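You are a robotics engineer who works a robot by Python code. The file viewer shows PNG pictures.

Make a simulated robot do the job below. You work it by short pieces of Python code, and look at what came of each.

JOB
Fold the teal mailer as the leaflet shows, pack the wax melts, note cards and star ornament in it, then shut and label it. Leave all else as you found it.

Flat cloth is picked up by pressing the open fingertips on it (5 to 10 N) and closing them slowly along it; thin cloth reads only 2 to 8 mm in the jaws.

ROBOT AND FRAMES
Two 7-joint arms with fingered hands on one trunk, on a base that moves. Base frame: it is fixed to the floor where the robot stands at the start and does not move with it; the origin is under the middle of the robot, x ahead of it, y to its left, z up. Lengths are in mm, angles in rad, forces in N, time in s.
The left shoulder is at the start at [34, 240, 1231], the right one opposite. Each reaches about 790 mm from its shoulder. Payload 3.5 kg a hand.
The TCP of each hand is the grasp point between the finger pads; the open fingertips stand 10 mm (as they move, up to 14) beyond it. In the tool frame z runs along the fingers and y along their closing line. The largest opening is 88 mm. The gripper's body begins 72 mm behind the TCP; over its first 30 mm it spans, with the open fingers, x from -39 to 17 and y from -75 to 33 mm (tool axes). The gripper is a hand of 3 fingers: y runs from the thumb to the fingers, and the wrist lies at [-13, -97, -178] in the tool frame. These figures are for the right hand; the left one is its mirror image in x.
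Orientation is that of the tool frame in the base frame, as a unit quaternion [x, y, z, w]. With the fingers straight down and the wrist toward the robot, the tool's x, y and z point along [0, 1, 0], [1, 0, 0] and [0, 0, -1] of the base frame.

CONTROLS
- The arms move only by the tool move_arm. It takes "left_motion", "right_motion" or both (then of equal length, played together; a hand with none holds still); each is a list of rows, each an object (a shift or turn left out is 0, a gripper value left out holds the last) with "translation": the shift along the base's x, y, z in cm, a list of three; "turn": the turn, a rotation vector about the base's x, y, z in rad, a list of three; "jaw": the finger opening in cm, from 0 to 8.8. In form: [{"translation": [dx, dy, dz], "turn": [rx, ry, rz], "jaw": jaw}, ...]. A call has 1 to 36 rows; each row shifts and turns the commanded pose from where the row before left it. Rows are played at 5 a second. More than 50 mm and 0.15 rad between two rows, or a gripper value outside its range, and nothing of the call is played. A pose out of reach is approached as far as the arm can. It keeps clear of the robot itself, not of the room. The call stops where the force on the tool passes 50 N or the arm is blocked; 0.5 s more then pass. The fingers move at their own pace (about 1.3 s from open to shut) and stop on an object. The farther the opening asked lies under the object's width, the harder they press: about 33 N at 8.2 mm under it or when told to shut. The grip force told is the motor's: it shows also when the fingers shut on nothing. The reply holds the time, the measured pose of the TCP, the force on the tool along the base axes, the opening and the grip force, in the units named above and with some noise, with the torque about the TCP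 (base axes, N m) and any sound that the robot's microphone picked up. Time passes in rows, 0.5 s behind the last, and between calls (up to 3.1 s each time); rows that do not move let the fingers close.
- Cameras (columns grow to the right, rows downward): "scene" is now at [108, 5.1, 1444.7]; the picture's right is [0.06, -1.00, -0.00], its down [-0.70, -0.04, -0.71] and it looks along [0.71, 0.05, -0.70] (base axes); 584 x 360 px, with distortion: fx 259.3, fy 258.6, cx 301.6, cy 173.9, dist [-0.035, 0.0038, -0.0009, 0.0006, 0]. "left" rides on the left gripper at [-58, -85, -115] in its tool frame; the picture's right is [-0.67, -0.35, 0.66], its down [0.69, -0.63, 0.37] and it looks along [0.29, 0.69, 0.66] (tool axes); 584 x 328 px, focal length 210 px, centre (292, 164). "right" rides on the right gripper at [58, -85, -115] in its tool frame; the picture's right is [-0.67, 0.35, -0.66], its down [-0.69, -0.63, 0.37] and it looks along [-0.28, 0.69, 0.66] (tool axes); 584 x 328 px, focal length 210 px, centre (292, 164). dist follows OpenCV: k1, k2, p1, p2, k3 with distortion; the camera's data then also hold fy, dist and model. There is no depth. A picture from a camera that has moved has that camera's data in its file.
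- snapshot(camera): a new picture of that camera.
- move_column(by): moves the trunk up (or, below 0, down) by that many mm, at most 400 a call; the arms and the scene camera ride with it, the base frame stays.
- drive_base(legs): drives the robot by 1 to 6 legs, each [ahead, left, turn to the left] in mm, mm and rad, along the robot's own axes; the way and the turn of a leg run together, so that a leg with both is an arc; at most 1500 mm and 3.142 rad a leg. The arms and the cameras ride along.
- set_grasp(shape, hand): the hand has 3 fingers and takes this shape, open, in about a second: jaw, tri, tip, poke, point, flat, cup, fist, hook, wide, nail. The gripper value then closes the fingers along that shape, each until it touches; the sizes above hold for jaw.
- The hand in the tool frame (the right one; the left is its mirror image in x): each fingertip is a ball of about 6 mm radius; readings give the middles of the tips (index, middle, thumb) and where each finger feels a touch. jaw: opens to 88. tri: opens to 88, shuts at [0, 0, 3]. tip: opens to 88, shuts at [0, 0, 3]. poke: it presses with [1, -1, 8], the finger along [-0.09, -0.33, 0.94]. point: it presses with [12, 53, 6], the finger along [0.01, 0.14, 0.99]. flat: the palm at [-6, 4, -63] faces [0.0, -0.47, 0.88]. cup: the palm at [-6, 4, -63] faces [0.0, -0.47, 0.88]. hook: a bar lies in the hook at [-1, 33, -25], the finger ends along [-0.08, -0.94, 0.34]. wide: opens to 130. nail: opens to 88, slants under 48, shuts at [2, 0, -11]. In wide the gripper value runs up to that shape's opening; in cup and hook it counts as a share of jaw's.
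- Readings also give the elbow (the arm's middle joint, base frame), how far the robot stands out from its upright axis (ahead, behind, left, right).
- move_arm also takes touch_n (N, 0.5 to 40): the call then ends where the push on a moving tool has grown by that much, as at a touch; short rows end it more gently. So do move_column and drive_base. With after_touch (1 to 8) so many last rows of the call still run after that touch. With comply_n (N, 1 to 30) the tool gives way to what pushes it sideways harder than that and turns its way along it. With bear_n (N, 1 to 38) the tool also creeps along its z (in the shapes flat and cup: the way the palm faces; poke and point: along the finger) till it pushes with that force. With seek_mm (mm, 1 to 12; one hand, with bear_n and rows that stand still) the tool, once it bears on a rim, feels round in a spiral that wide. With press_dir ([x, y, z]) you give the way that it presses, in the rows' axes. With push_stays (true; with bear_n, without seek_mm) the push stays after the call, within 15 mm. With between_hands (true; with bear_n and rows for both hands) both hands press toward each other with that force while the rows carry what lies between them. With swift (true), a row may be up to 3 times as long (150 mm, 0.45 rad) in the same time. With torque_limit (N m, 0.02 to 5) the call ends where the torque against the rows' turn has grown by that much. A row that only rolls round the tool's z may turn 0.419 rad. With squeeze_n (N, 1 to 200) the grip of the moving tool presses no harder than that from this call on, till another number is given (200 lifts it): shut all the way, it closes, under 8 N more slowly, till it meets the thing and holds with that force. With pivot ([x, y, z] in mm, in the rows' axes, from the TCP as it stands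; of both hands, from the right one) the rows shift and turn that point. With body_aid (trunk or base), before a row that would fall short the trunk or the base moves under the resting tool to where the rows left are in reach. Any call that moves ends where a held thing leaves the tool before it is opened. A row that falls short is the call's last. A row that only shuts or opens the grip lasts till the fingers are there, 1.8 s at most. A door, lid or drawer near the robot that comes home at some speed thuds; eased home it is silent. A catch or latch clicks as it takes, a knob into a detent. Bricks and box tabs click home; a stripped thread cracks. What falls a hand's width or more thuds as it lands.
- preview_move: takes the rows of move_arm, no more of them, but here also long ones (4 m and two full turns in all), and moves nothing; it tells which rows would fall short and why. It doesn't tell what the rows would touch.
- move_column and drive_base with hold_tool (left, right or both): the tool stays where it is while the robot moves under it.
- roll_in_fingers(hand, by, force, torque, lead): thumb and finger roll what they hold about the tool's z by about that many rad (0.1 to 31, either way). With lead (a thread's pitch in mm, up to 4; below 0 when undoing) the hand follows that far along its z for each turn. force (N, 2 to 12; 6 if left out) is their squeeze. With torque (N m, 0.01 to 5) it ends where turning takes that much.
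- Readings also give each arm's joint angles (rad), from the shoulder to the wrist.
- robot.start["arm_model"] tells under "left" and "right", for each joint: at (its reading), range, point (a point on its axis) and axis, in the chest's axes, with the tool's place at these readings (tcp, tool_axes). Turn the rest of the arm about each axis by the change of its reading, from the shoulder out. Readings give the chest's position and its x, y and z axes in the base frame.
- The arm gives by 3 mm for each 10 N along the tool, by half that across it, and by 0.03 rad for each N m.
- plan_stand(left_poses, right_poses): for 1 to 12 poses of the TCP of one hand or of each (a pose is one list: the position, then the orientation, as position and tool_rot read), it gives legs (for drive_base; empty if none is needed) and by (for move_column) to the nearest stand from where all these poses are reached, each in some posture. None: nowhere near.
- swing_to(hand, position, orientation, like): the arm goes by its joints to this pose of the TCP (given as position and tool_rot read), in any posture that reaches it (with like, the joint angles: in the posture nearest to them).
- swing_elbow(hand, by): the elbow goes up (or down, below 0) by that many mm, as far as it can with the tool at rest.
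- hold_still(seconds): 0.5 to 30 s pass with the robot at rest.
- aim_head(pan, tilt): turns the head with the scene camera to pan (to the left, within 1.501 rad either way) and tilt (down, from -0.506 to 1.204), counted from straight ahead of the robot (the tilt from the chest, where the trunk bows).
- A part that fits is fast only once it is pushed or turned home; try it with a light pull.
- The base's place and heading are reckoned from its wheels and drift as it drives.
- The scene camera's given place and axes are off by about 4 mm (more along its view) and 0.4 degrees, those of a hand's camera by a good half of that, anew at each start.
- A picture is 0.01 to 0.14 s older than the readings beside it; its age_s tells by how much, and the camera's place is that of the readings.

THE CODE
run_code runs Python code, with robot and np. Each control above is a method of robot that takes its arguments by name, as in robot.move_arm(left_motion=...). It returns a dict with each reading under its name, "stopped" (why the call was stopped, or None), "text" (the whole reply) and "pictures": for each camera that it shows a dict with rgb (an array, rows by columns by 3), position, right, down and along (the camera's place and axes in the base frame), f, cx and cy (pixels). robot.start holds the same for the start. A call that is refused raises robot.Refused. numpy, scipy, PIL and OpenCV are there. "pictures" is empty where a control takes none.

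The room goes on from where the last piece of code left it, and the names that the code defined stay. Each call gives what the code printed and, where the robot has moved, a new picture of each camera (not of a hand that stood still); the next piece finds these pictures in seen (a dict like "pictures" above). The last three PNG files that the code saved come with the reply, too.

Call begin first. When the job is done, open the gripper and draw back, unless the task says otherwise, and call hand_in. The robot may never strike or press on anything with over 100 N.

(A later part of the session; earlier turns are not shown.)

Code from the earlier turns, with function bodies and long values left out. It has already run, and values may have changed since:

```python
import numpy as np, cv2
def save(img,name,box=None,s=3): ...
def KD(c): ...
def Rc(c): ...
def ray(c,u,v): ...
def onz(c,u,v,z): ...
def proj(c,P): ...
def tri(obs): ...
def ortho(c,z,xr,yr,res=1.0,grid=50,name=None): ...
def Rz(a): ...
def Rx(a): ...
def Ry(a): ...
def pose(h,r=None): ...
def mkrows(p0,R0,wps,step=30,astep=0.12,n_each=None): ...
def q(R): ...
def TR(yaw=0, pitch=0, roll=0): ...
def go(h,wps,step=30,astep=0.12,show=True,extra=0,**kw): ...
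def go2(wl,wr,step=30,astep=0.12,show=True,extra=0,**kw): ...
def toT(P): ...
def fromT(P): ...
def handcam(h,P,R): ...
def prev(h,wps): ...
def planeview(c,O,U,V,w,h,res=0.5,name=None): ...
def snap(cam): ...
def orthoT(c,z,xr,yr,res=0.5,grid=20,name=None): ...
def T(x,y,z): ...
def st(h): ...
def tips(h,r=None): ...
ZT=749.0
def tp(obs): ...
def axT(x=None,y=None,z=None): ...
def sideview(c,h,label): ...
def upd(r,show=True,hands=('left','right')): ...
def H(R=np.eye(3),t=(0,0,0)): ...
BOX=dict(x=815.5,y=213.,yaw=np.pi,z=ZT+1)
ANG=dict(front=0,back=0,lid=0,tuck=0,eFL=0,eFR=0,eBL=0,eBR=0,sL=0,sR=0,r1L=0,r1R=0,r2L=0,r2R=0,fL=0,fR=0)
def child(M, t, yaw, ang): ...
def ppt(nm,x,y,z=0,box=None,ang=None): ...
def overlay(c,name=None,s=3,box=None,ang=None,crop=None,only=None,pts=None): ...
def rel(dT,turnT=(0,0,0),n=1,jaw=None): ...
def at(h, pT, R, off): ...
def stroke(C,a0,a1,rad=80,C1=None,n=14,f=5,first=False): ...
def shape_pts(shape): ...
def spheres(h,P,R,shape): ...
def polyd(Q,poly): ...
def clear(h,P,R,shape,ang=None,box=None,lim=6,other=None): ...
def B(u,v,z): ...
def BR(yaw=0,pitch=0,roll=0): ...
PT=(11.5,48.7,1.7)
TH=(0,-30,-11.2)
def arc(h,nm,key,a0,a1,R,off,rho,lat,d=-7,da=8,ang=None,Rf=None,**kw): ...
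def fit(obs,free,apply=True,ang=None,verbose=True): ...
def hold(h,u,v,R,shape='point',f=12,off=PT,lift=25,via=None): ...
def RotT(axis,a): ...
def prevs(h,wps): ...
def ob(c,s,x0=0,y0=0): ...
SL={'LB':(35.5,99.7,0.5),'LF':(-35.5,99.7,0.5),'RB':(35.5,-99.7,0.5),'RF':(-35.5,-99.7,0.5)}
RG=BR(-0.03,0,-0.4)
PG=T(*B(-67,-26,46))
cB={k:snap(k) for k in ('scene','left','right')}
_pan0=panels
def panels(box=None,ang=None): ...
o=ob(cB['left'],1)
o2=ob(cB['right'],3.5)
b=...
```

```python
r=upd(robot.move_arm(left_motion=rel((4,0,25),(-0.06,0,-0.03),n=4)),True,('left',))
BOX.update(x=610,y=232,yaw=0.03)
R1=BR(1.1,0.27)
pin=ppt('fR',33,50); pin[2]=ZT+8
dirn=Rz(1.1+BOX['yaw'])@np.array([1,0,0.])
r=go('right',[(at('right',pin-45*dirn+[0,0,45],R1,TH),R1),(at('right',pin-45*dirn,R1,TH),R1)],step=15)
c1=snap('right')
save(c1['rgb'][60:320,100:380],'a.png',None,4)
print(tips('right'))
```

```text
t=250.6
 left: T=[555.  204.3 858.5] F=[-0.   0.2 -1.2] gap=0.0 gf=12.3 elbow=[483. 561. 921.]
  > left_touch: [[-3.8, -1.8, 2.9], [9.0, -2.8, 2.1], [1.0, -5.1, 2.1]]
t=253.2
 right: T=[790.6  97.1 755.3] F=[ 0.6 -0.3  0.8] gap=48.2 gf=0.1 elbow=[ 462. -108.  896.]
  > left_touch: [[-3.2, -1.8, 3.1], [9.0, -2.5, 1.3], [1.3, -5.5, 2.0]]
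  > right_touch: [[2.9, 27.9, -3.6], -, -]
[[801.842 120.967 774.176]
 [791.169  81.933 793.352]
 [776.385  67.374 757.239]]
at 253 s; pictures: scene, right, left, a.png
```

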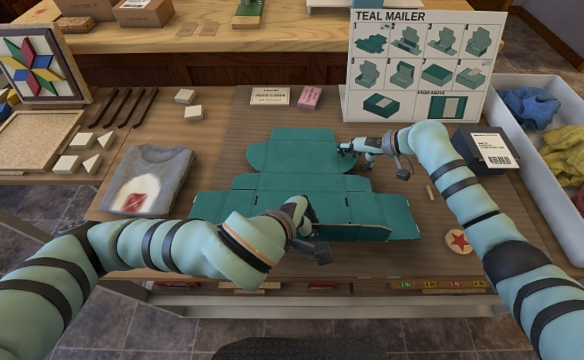

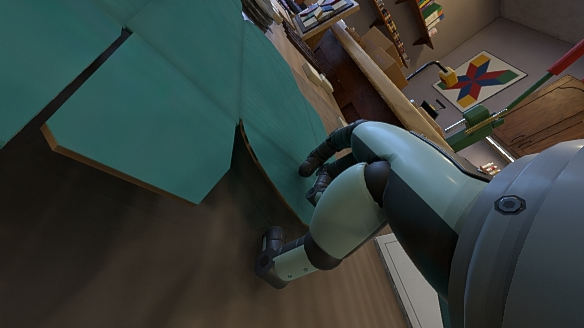

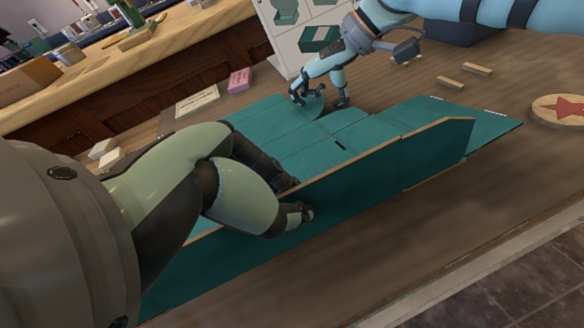

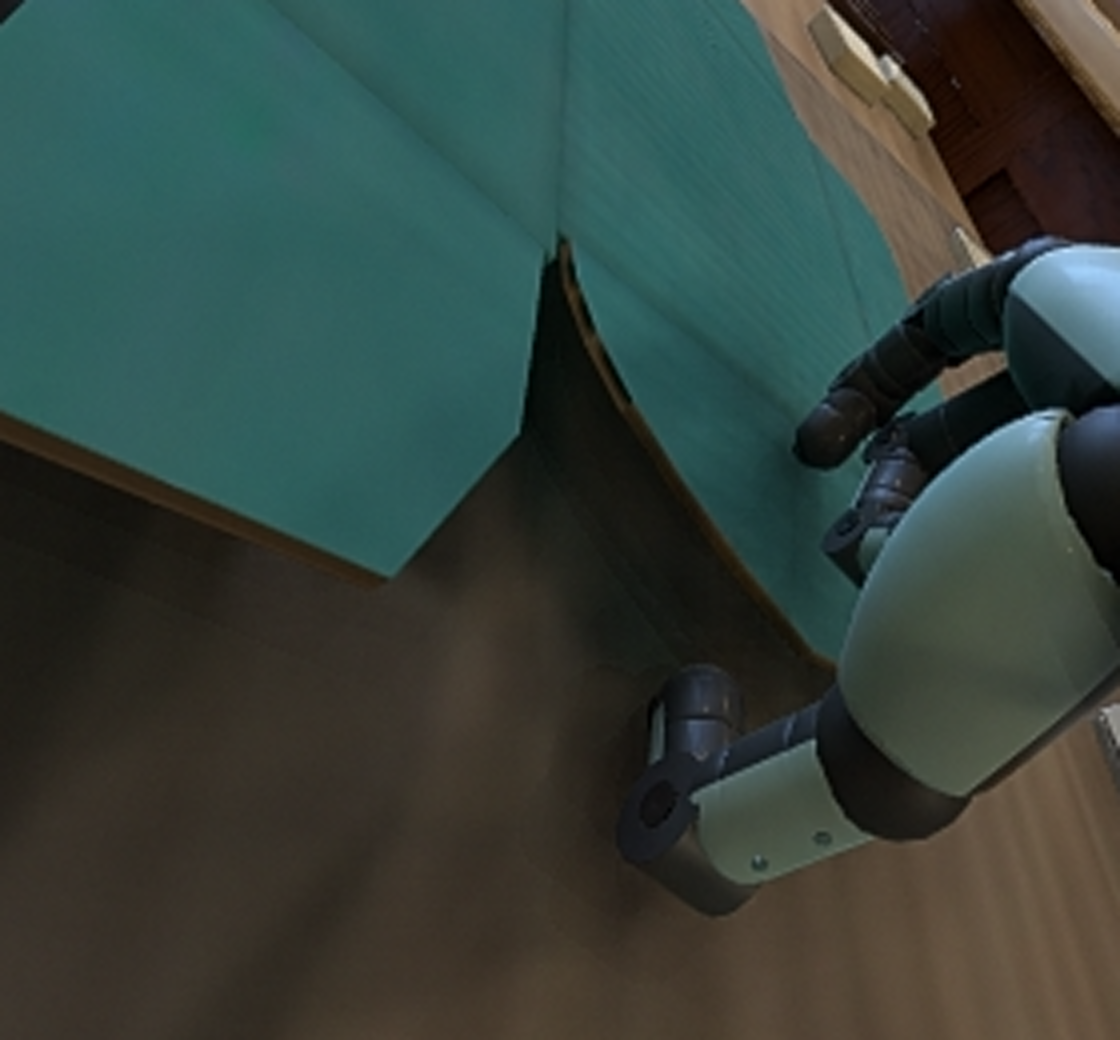

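```python
R1=BR(1.1,0.65); TH62=(-1,-37.5,-3)
p0=pin-50*dirn
r=go('right',[(pose('right')[0]+fromT(-12*dirn+[0,0,12]),None),(at('right',p0+[0,0,10],R1,TH62),R1,62)],step=15,extra=4,show=False)
print(r['right_fingertips'])
TH62=tuple(r['right_fingertips'][2])
r=go('right',[(at('right',p0,R1,TH62),R1)],step=15)
print(tips('right'))
c1=snap('right')
r=go('right',[(at('right',pin,R1,TH62),R1)],step=8,touch_n=2.5)
print(tips('right'))
c2=snap('right')
save(np.hstack([c1['rgb'][80:328,130:380],c2['rgb'][80:328,130:380]]),'a.png',None,3)
```

```text
[[-0.2, 36.7, -2.5], [-6.8, -2.7, -40.3], [-0.4, -38.0, -2.6]]
t=255.9
 right: T=[786.9  94.3 776.3] F=[0.4 0.5 0.3] gap=62.3 gf=0.0 elbow=[ 432. -102.  869.]
  > left_touch: [[-3.1, -1.9, 3.0], [9.0, -1.6, 2.8], [0.8, -5.2, 2.5]]
[[798.848 119.209 800.602]
 [781.782  67.276 806.64 ]
 [773.755  65.413 755.255]]
t=258.3
 right: T=[808.2 137.3 777.3] F=[-0.4 -1.1 -0.1] gap=62.3 gf=0.1 elbow=[456. -74. 879.]
  > left_touch: [[-4.3, -2.5, 2.7], [8.9, -2.9, 2.1], [1.1, -4.6, 2.5]]
[[820.186 162.135 801.596]
 [803.031 110.232 807.641]
 [794.967 108.387 756.261]]
at 258 s; pictures: scene, right, a.png
```

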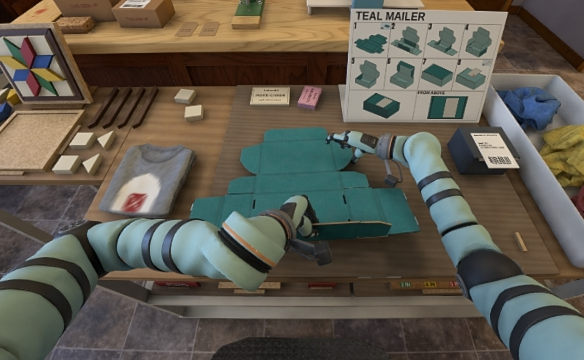

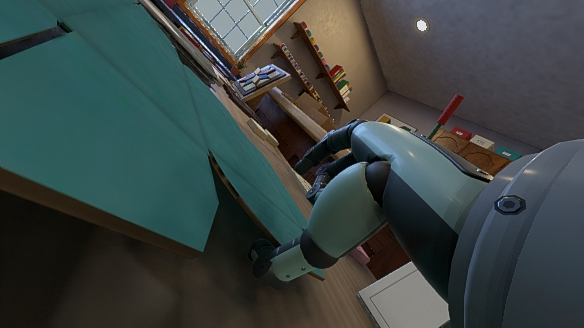

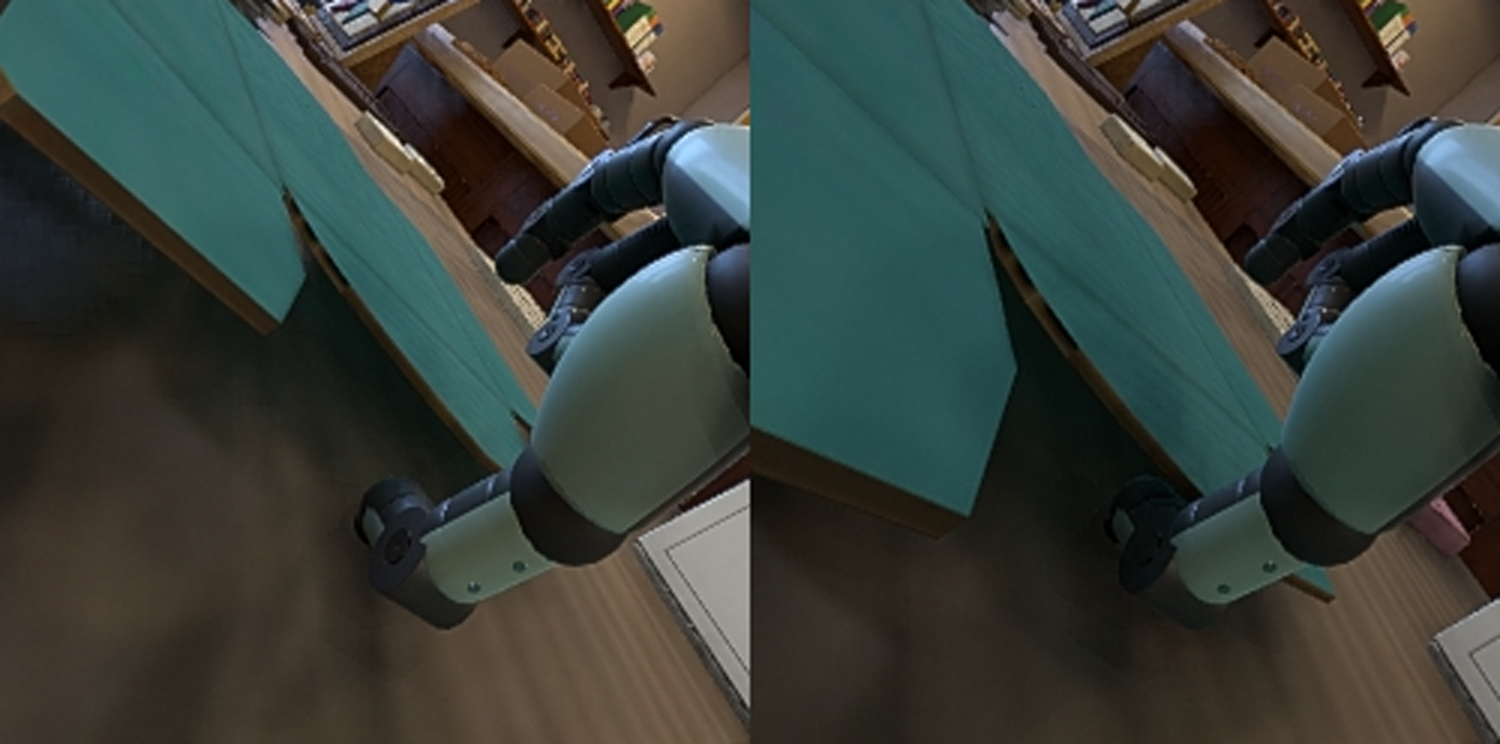

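```python
r=upd(robot.move_arm(right_motion=rel(6*dirn+[0,0,1],n=2)),False)
r=upd(robot.move_arm(left_motion=rel((2,0,-62),(0.06,0,0),n=8)+[{}]*2,touch_n=4))
r=upd(robot.move_arm(left_motion=[{'jaw':3.5},{},{}]),False)
r=upd(robot.move_arm(left_motion=rel((0,25,70),n=4)))
cB={k:snap(k) for k in ('scene','left','right')}
overlay(cB['left'],'a.png',2.5,crop=(100,0,584,328));
```

```text
t=262.2
 left: T=[555.9 204.6 798.2] F=[ 0.  -0.6 -0.2] gap=0.0 gf=12.0 elbow=[466. 567. 903.]
 right: T=[811.5 143.2 777.8] F=[ 0.4  0.4 -0.3] gap=62.3 gf=0.1 elbow=[456. -69. 881.]
  > left_mean force: [-0.27, -0.01, 0.36]
  > left_touch: [[-1.2, -2.2, 3.0], [7.6, -1.8, 3.5], [1.1, -6.1, 2.1]]
  > right_mean force: [0.42, -0.14, -0.29]
  > right_touch: [-, -, [-1.3, -39.2, -16.7]]
t=265.2
 left: T=[555.3 229.2 867.8] F=[-0.1 -0.4  0.1] gap=35.4 gf=0.1 elbow=[488. 578. 933.]
 right: T=[811.4 143.3 777.8] F=[-1.1  0.8  0.2] gap=62.1 gf=0.0 elbow=[456. -69. 881.]
  > right_touch: [-, -, [-1.2, -37.9, -15.0]]
at 265 s; pictures: scene, right, left, a.png
```

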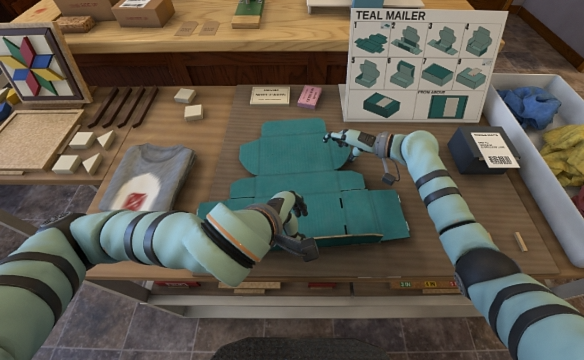

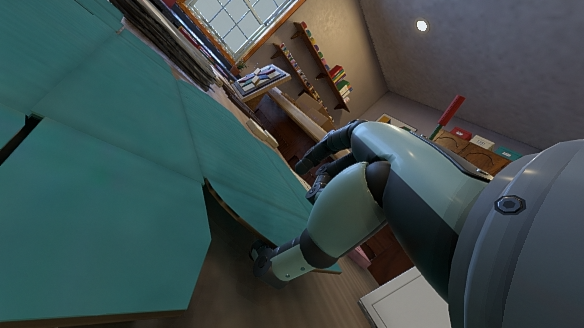

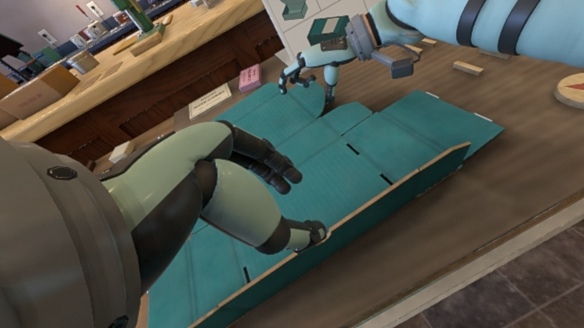

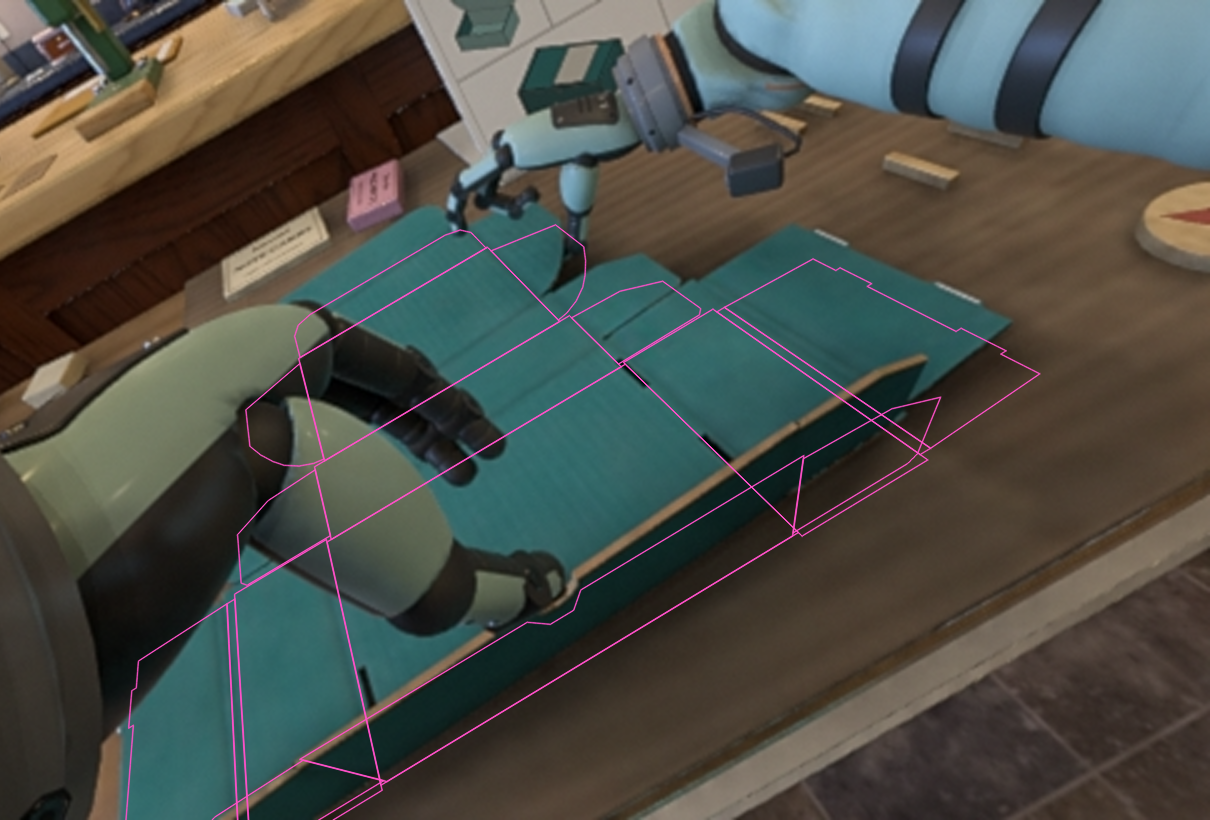

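```python
BOX.update(x=614,y=234,yaw=0.04)
RH=BR(-1.45,-0.2)
r=go('left',[(at('left',B(0,40,130),BR(-0.7,-0.1),PT),BR(-0.7,-0.1))],show=False)
r=upd(robot.set_grasp(shape='point',hand='left'),False)
hold('left',10,20,RH,f=15,lift=0,via=[(at('left',B(10,20,90),RH,PT),RH),(at('left',B(10,20,30),RH,PT),RH)])
cB={k:snap(k) for k in ('scene','left','right')}
overlay(cB['left'],'a.png',2.5,crop=(100,0,584,328));
```

```text
t=274.3
 left: T=[626.  302.4 765.8] F=[-1.9  4.2 13.7] gap=80.7 gf=0.0 elbow=[481. 612. 949.]
  > left_mean force: [0.35, 2.91, 11.97]
  > left_still pressing with: 15
  > left_touch: [[-9.9, 57.3, 3.9], -, -]
  > right_mean force: [0.38, -0.34, -1.23]
  > right_touch: [-, -, [-0.2, -38.0, -14.0]]
at 274 s; pictures: scene, left, a.png
```

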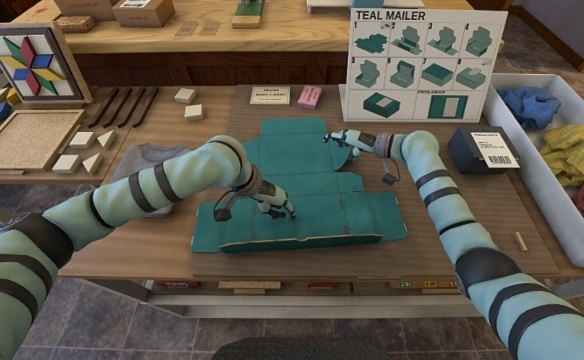

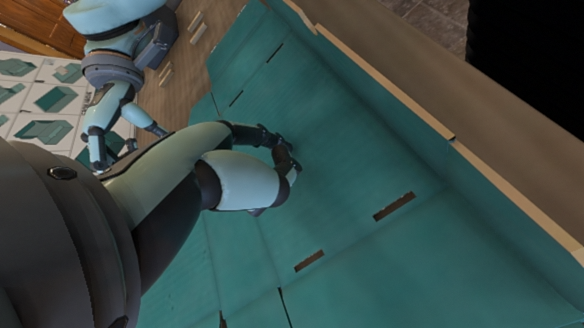

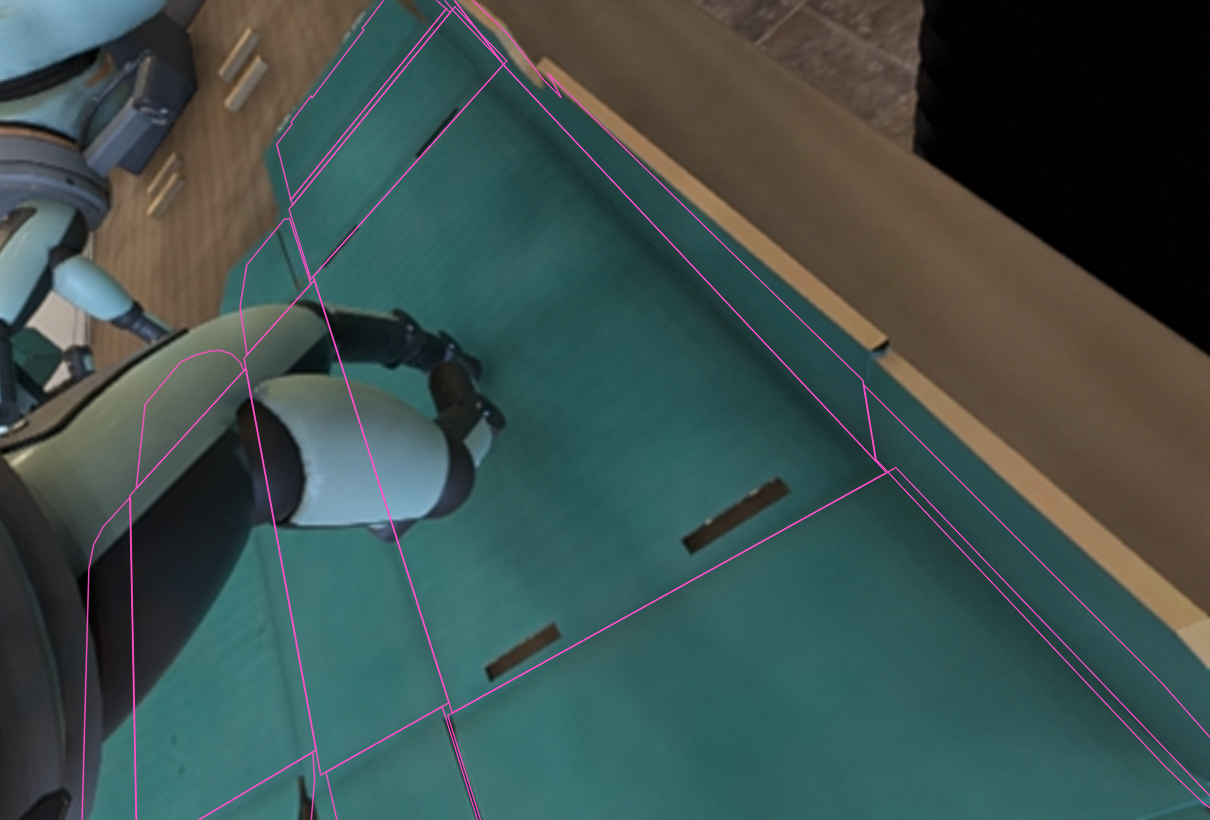

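```python
o=ob(cB['left'],2.5,100)
fit([o('base',SL['LB'],523,652),o('base',SL['LF'],736,515),o('base',(35.5,-102,0),341,248),o('base',(-35.5,-102,0),437,133),o('front',(63.5,-103.5),881,348),o('eFL',(38,59),1193,625),o('base',(68,106,1),447,714)],['x','y','yaw','front'])
def swing(h,axis,pivot,pt_off,a0,a1,roll=1.0,da=6,P0R0=None):
    P0,R0=P0R0 or pose(h); off=np.array(pt_off,float)*([-1,1,1] if h=='left' else [1,1,1])
    Q=P0+R0@off; O=T(*pivot); w=[]
    n=max(1,int(np.ceil(abs(a1-a0)/da)))
    for k in range(1,n+1):
        a=np.radians(a0+(a1-a0)*k/n); R=RotT(axis,a*roll)@R0
        w.append((O+RotT(axis,a)@(Q-O)-R@off,R))
    return w
PR0=pose('right')
w=swing('right',(0,-1,0),B(67,0,1),(0,-38,-12),0,80,0.85,P0R0=PR0,da=8)
print(prevs('right',w))
for k in (4,9):
    print(clear('right',*w[k],('nail',62),dict(back=5+8*(k+1)),other=('left',*pose('left'),'point')),clear('left',*pose('left'),'point',dict(back=5+8*(k+1))))
r=go('right',w[:2],extra=2);r=go('right',w[2:5],extra=2)
```

```text
{'x': 617.2, 'y': 233.7, 'yaw': 0.074, 'front': 87.9} res [1.8 1.4 1.8 2.8 2.2 1.1 2.2]
every row is in reach
[('fR', 'th2', 4.6), ('fR', 'th3', -4.8)] [('base', 'idx3', -1.3), ('table', 'idx3', 0.7)]
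[('fR', 'th2', 4.8), ('fR', 'th3', -4.9), ('r2R', 'cam', -1.8), ('table', 'cam', 0.2)] [('base', 'idx3', -1.3), ('table', 'idx3', 0.7)]
  > left_still pressing with: 15
t=275.4
 right: T=[798.5 141.7 809.6] F=[ 0.6  0.6 -2.2] gap=62.1 gf=0.0 elbow=[428. -71. 855.]
  > left_mean force: [-0.45, 3.51, 13.9]
  > left_still pressing with: 15
  > left_touch: [[-10.7, 57.6, 4.3], -, -]
  > right_mean force: [0.41, 0.04, -2.04]
  > right_touch: [-, -, [1.5, -38.2, -12.3]]
  > left_still pressing with: 15
t=276.5
 right: T=[764.8 138.9 849.4] F=[ 0.7 -0.9 -1.8] gap=62.3 gf=0.0 elbow=[381. -64. 829.]
  > left_mean force: [-0.22, 4.08, 15.05]
  > left_still pressing with: 15
  > left_touch: [[-10.7, 58.8, 3.6], -, -]
  > right_mean force: [0.07, -0.75, -2.41]
  > right_touch: [-, -, [2.2, -34.8, -6.0]]
at 276 s; pictures: scene, right, left
```

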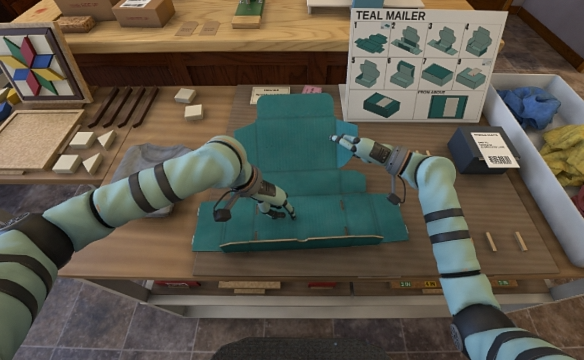

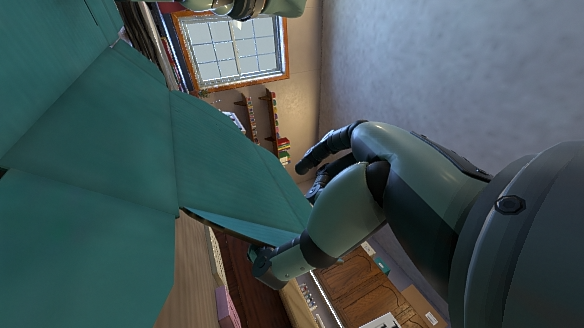

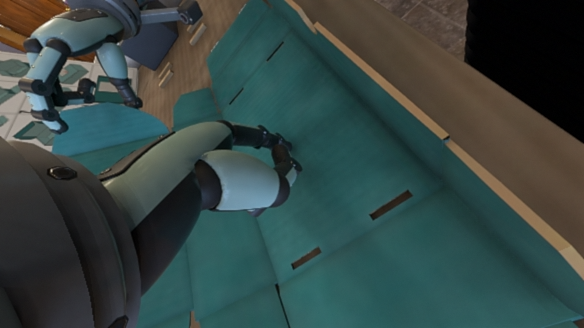

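```python
cB={k:snap(k) for k in ('scene','left','right')}
A=dict(back=30,lid=10,fR=30)
overlay(cB['right'],'a.png',3.5,ang=A,crop=(0,0,360,328));overlay(cB['scene'],'b.png',6,ang=A,crop=(200,80,420,260));overlay(cB['left'],'c.png',4,ang=A,crop=(0,0,300,328));
```

```text
at 276 s; pictures: a.png, b.png, c.png
```

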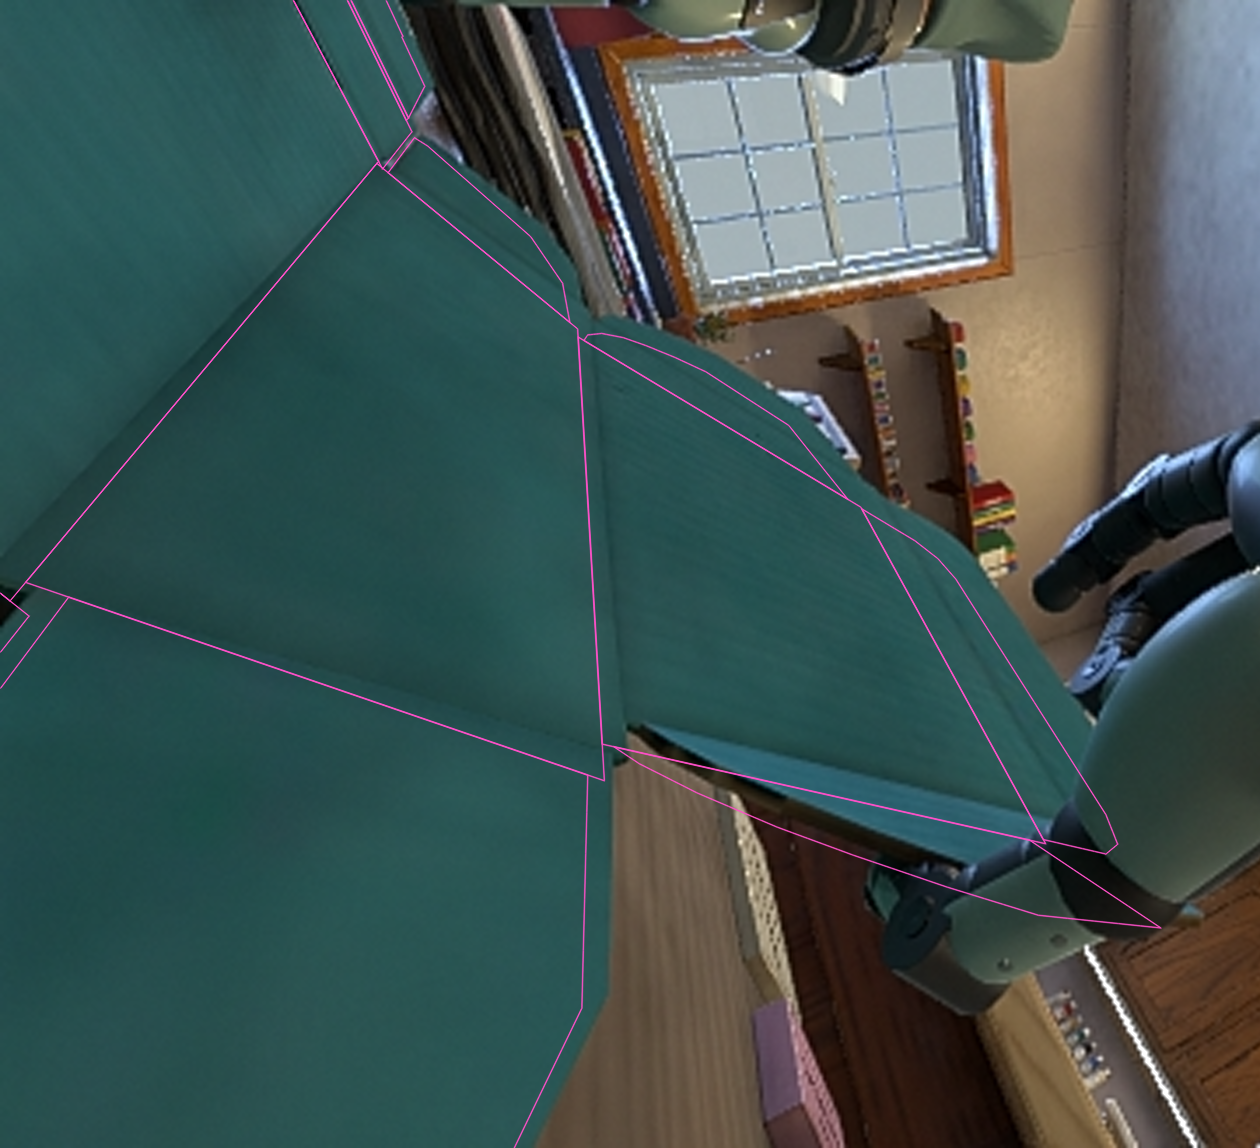

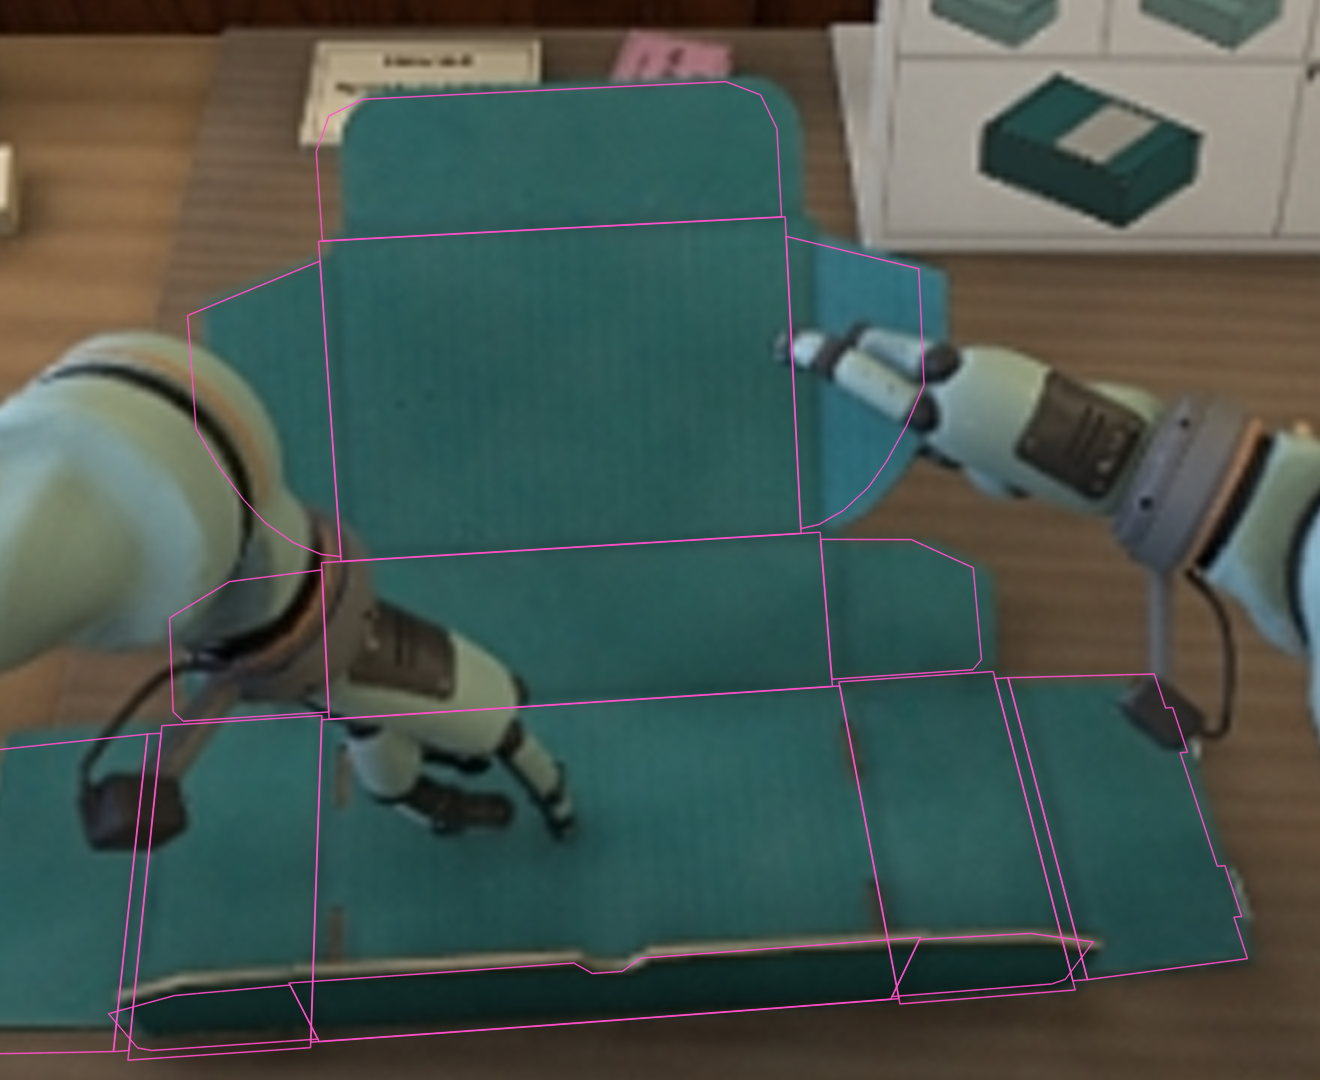

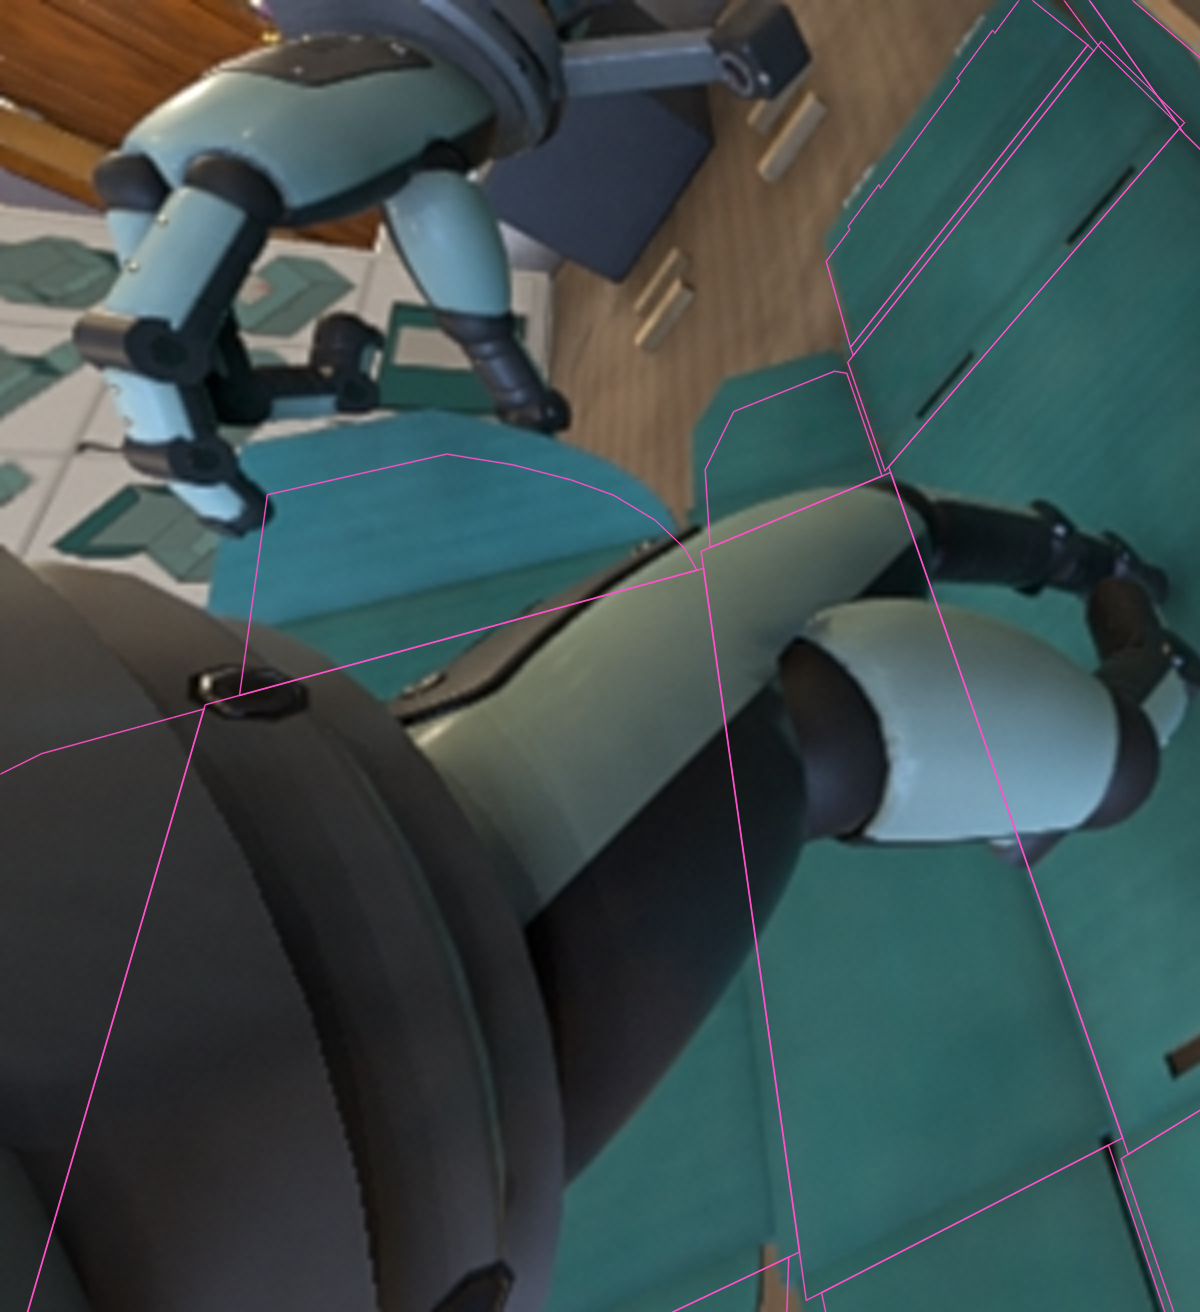

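```python
o=ob(cB['left'],4);o2=ob(cB['right'],3.5);o1=ob(cB['left'],1)
b,a=fit([o1('base',SL['LB'],306,258.5),o1('base',SL['LF'],391.5,205.5),o('base',(35.5,-101.5,0),946,384),o('base',(-35.5,-101.5,0),1101,206),o('base',(68,106,1),1106,1137),o('fR',(55,58,1),431,411),o('fR',(55,104,1),243,449),o('eBR',(63,45.5,1),724,379),o('eBR',(63,7,1),835,351),o('lid',(0,95.5,1),767,1243),
 o2('lid',(0,-95.5,1),628,724),o2('eBR',(38,59,1),608,995),o2('lid',(0,95.5,1),594,322),o2('fR',(55,104,1),1203,914),o2('back',(2,-103.5,1),20,590)],['x','y','yaw','rx','back','lid','fR','eBR'],ang=dict(back=30,lid=10,fR=30),apply=False)
def inpanel(nm,pT,box=None,ang=None):
    M=panels(box,ang)[nm][0]; return (np.array(pT)-M[:3,3])@M[:3,:3]
P,R=pose('right')
for nm,off in (('contact',(2.2,-34.8,-6)),('tip',(0,-38,-2.6)),('IP',(0,-48,-19))): print(nm,inpanel('fR',toT(P+R@np.array(off)),b,a))
```

```text
{'x': 616.7, 'y': 231.5, 'yaw': 0.059, 'rx': 0.2, 'back': 36.0, 'lid': 5.0, 'fR': 30.6, 'eBR': 1.5} res [1.4 2.6 3.8 4.1 0.9 1.1 0.8 1.8 0.8 3.6 0.1 1.5 1.5 1.1 0.9]
contact [35.878 39.233 -1.4  ]
tip [34.675 40.354 -6.292]
IP [52.219 32.63  -7.518]
at 276 s; pictures: none, as the robot has not moved
```

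```python
BOX.update(x=b['x'],y=b['y']+1,yaw=b['yaw']); ANG.update(front=88)
Mf=panels(b,a)['fR'][0]
dsl=Mf[:3,:3]@np.array([-12,-9,0.])
P,R=pose('right'); PR0=(P+fromT(dsl),R)
for roll in (0.3,0.45,0.6):
    w=swing('right',(0,-1,0),B(67,0,1),(0,-38,-3),0,60,roll,P0R0=PR0,da=10)
    print(roll,prevs('right',w))
    for k in (1,3,5):
        A=dict(back=37+10*(k+1),lid=5,fR=20)
        print('  ',A['back'],clear('right',*w[k],('nail',62),A,lim=8,other=('left',*pose('left'),'point')),clear('left',*pose('left'),'point',A)[2:])
```

```text
0.3 every row is in reach
   57 [('fR', 'th2', -4.1), ('fR', 'th3', -7.3)] []
   77 [('fR', 'th2', -5.1), ('fR', 'th3', -7.6)] []
   97 [('eFR', 'cam', 1.6), ('fR', 'th1', 7.3), ('fR', 'th2', -6.3), ('fR', 'th3', -7.6)] [('lid', 'wrist', -20.0), ('fL', 'palm', -5.7), ('fL', 'wrist', -28.6), ('tuck', 'wrist', -11.1), ('table', 'idx3', 0.5)]
0.45 every row is in reach
   57 [('fR', 'th2', -3.8), ('fR', 'th3', -7.1)] []
   77 [('fR', 'th2', -4.6), ('fR', 'th3', -7.5)] []
   97 [('eFR', 'cam', 3.3), ('fR', 'th2', -5.5), ('fR', 'th3', -7.7), ('r1R', 'cam', 7.2), ('r2R', 'cam', 3.8), ('table', 'cam', 5.8)] [('lid', 'wrist', -20.0), ('fL', 'palm', -5.7), ('fL', 'wrist', -28.6), ('tuck', 'wrist', -11.1), ('table', 'idx3', 0.5)]
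0.6 every row is in reach
   57 [('fR', 'th2', -3.6), ('fR', 'th3', -7.0)] []
   77 [('fR', 'th2', -4.2), ('fR', 'th3', -7.3)] []
   97 [('fR', 'th2', -4.8), ('fR', 'th3', -7.6), ('sR', 'cam', -0.6), ('r1R', 'cam', -5.2), ('r2R', 'bracket', 2.9), ('r2R', 'cam', -12.1), ('table', 'bracket', 4.9), ('table', 'cam', -10.1)] [('lid', 'wrist', -20.0), ('fL', 'palm', -5.7), ('fL', 'wrist', -28.6), ('tuck', 'wrist', -11.1), ('table', 'idx3', 0.5)]
at 276 s; pictures: scene
```

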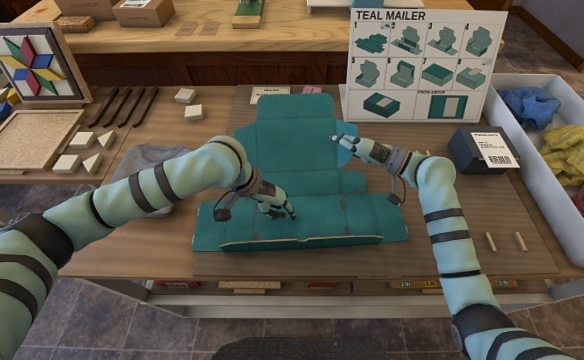

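```python
w=swing('right',(0,-1,0),B(67,0,1),(0,-38,-3),0,44,0.2,P0R0=PR0,da=5.5)
print(clear('right',*w[-1],('nail',62),dict(back=81,lid=5,fR=20),lim=10,other=('left',*pose('left'),'point')),clear('left',*pose('left'),'point',dict(back=81,lid=5),lim=15))
r=go('right',[PR0],step=5,extra=2)
r=go('right',w[:4],extra=2)
r=go('right',w[4:],extra=2)
cB={k:snap(k) for k in ('scene','left','right')}
A=dict(back=80,lid=5,fR=20)
overlay(cB['right'],'a.png',3.5,ang=A,crop=(0,0,360,328));
```

```text
[('fR', 'th1', 9.9), ('fR', 'th2', -5.6), ('fR', 'th3', -7.7)] [('base', 'idx2', 11.8), ('base', 'idx3', -1.5), ('table', 'idx2', 13.8), ('table', 'idx3', 0.5)]
  > left_still pressing with: 15
t=278.0
 right: T=[763.  148.3 839.9] F=[ 3.6 -4.3 -0.8] gap=61.7 gf=0.0 elbow=[380. -64. 830.]
  > left_mean force: [-1.28, 2.09, 14.65]
  > left_still pressing with: 15
  > left_touch: [[-10.7, 58.4, 3.7], -, -]
  > right_mean force: [2.31, -4.17, -0.8]
  > right_touch: [-, -, [0.5, -33.1, -4.9]]
  > left_still pressing with: 15
t=279.7
 right: T=[730.4 148.3 860. ] F=[ 2.4 -3.1  0.1] gap=62.1 gf=0.0 elbow=[349. -70. 819.]
  > left_mean force: [-1.39, 1.84, 14.77]
  > left_still pressing with: 15
  > left_touch: [[-10.5, 57.5, 3.5], -, -]
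  > right_mean force: [2.3, -3.83, -0.52]
  > right_touch: [-, -, [3.0, -34.1, -4.3]]
  > left_still pressing with: 15
t=281.0
 right: T=[693.2 145.1 870.3] F=[ 1.5 -0.6 -1.8] gap=62.0 gf=0.0 elbow=[314. -74. 810.]
  > left_mean force: [-1.37, 0.89, 14.62]
  > left_still pressing with: 15
  > left_touch: [[-10.0, 57.8, 3.7], -, -]
  > right_mean force: [1.88, -1.83, -1.66]
  > right_touch: [-, -, [4.5, -34.8, -4.2]]
at 281 s; pictures: scene, right, a.png
```

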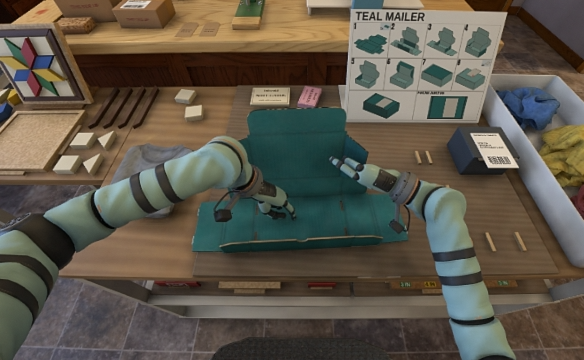

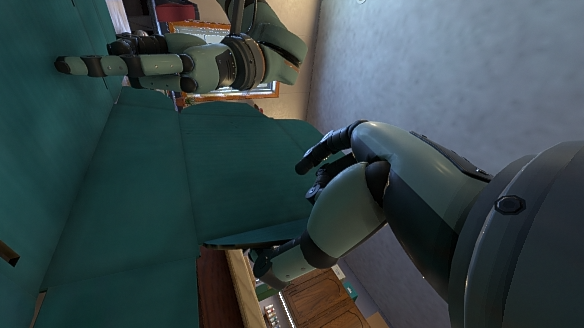

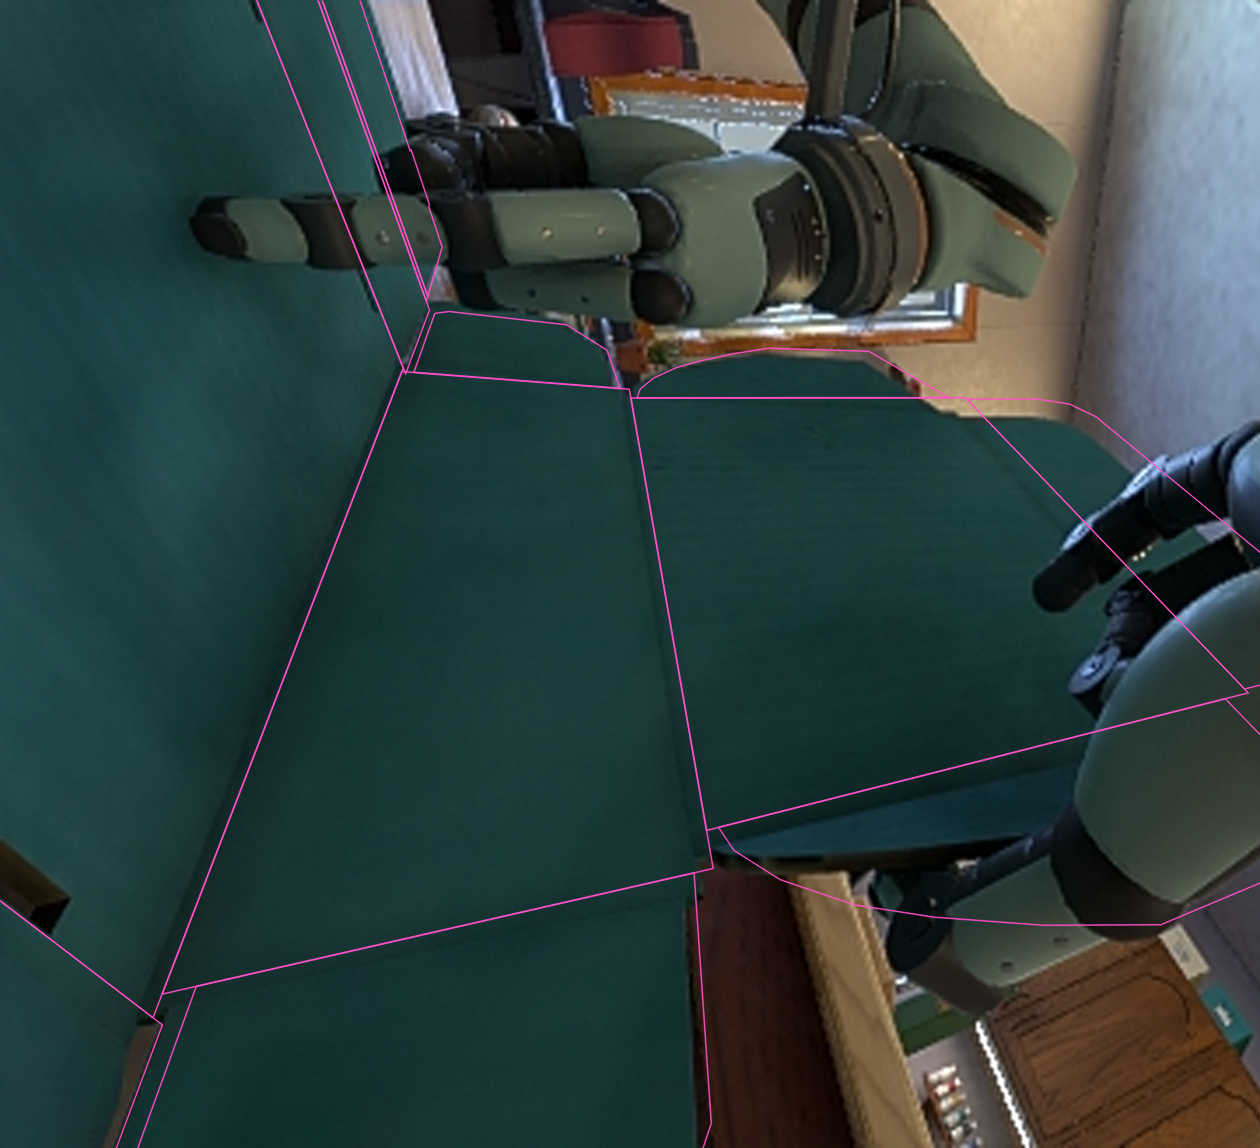

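```python
w=swing('right',(0,-1,0),B(67,0,1),(0,-38,-3),0,-38,0.2,da=6.5)
r=go('right',w,extra=2)
P,R=pose('right')
r=go('right',[(P+fromT([0,-45,0]),None),(P+fromT([-20,-80,40]),BR(0.9,0.4))],step=15)
cB={k:snap(k) for k in ('scene','left','right')}
A=dict(back=47,lid=0,fR=15)
overlay(cB['right'],'a.png',3.5,ang=A,crop=(0,0,360,328));
```

```text
> left_still pressing with: 15
t=283.3
 right: T=[753.1 148.1 845.9] F=[ 0.1  0.  -0.5] gap=62.3 gf=0.0 elbow=[371. -66. 828.]
  > left_mean force: [-1.13, 1.06, 14.69]
  > left_still pressing with: 15
  > left_touch: [[-10.7, 58.2, 3.9], -, -]
  > right_mean force: [0.37, -0.84, -0.48]
  > right_touch: [-, -, [-2.5, -38.8, -21.0]]
  > left_still pressing with: 15
t=286.4
 right: T=[733.7  69.7 886. ] F=[-0.5  0.3 -0.1] gap=62.3 gf=0.0 elbow=[ 415. -197.  918.]
  > left_still pressing with: 15
  > left_touch: [[-10.6, 58.6, 3.9], -, -]
at 286 s; pictures: scene, right, a.png
```

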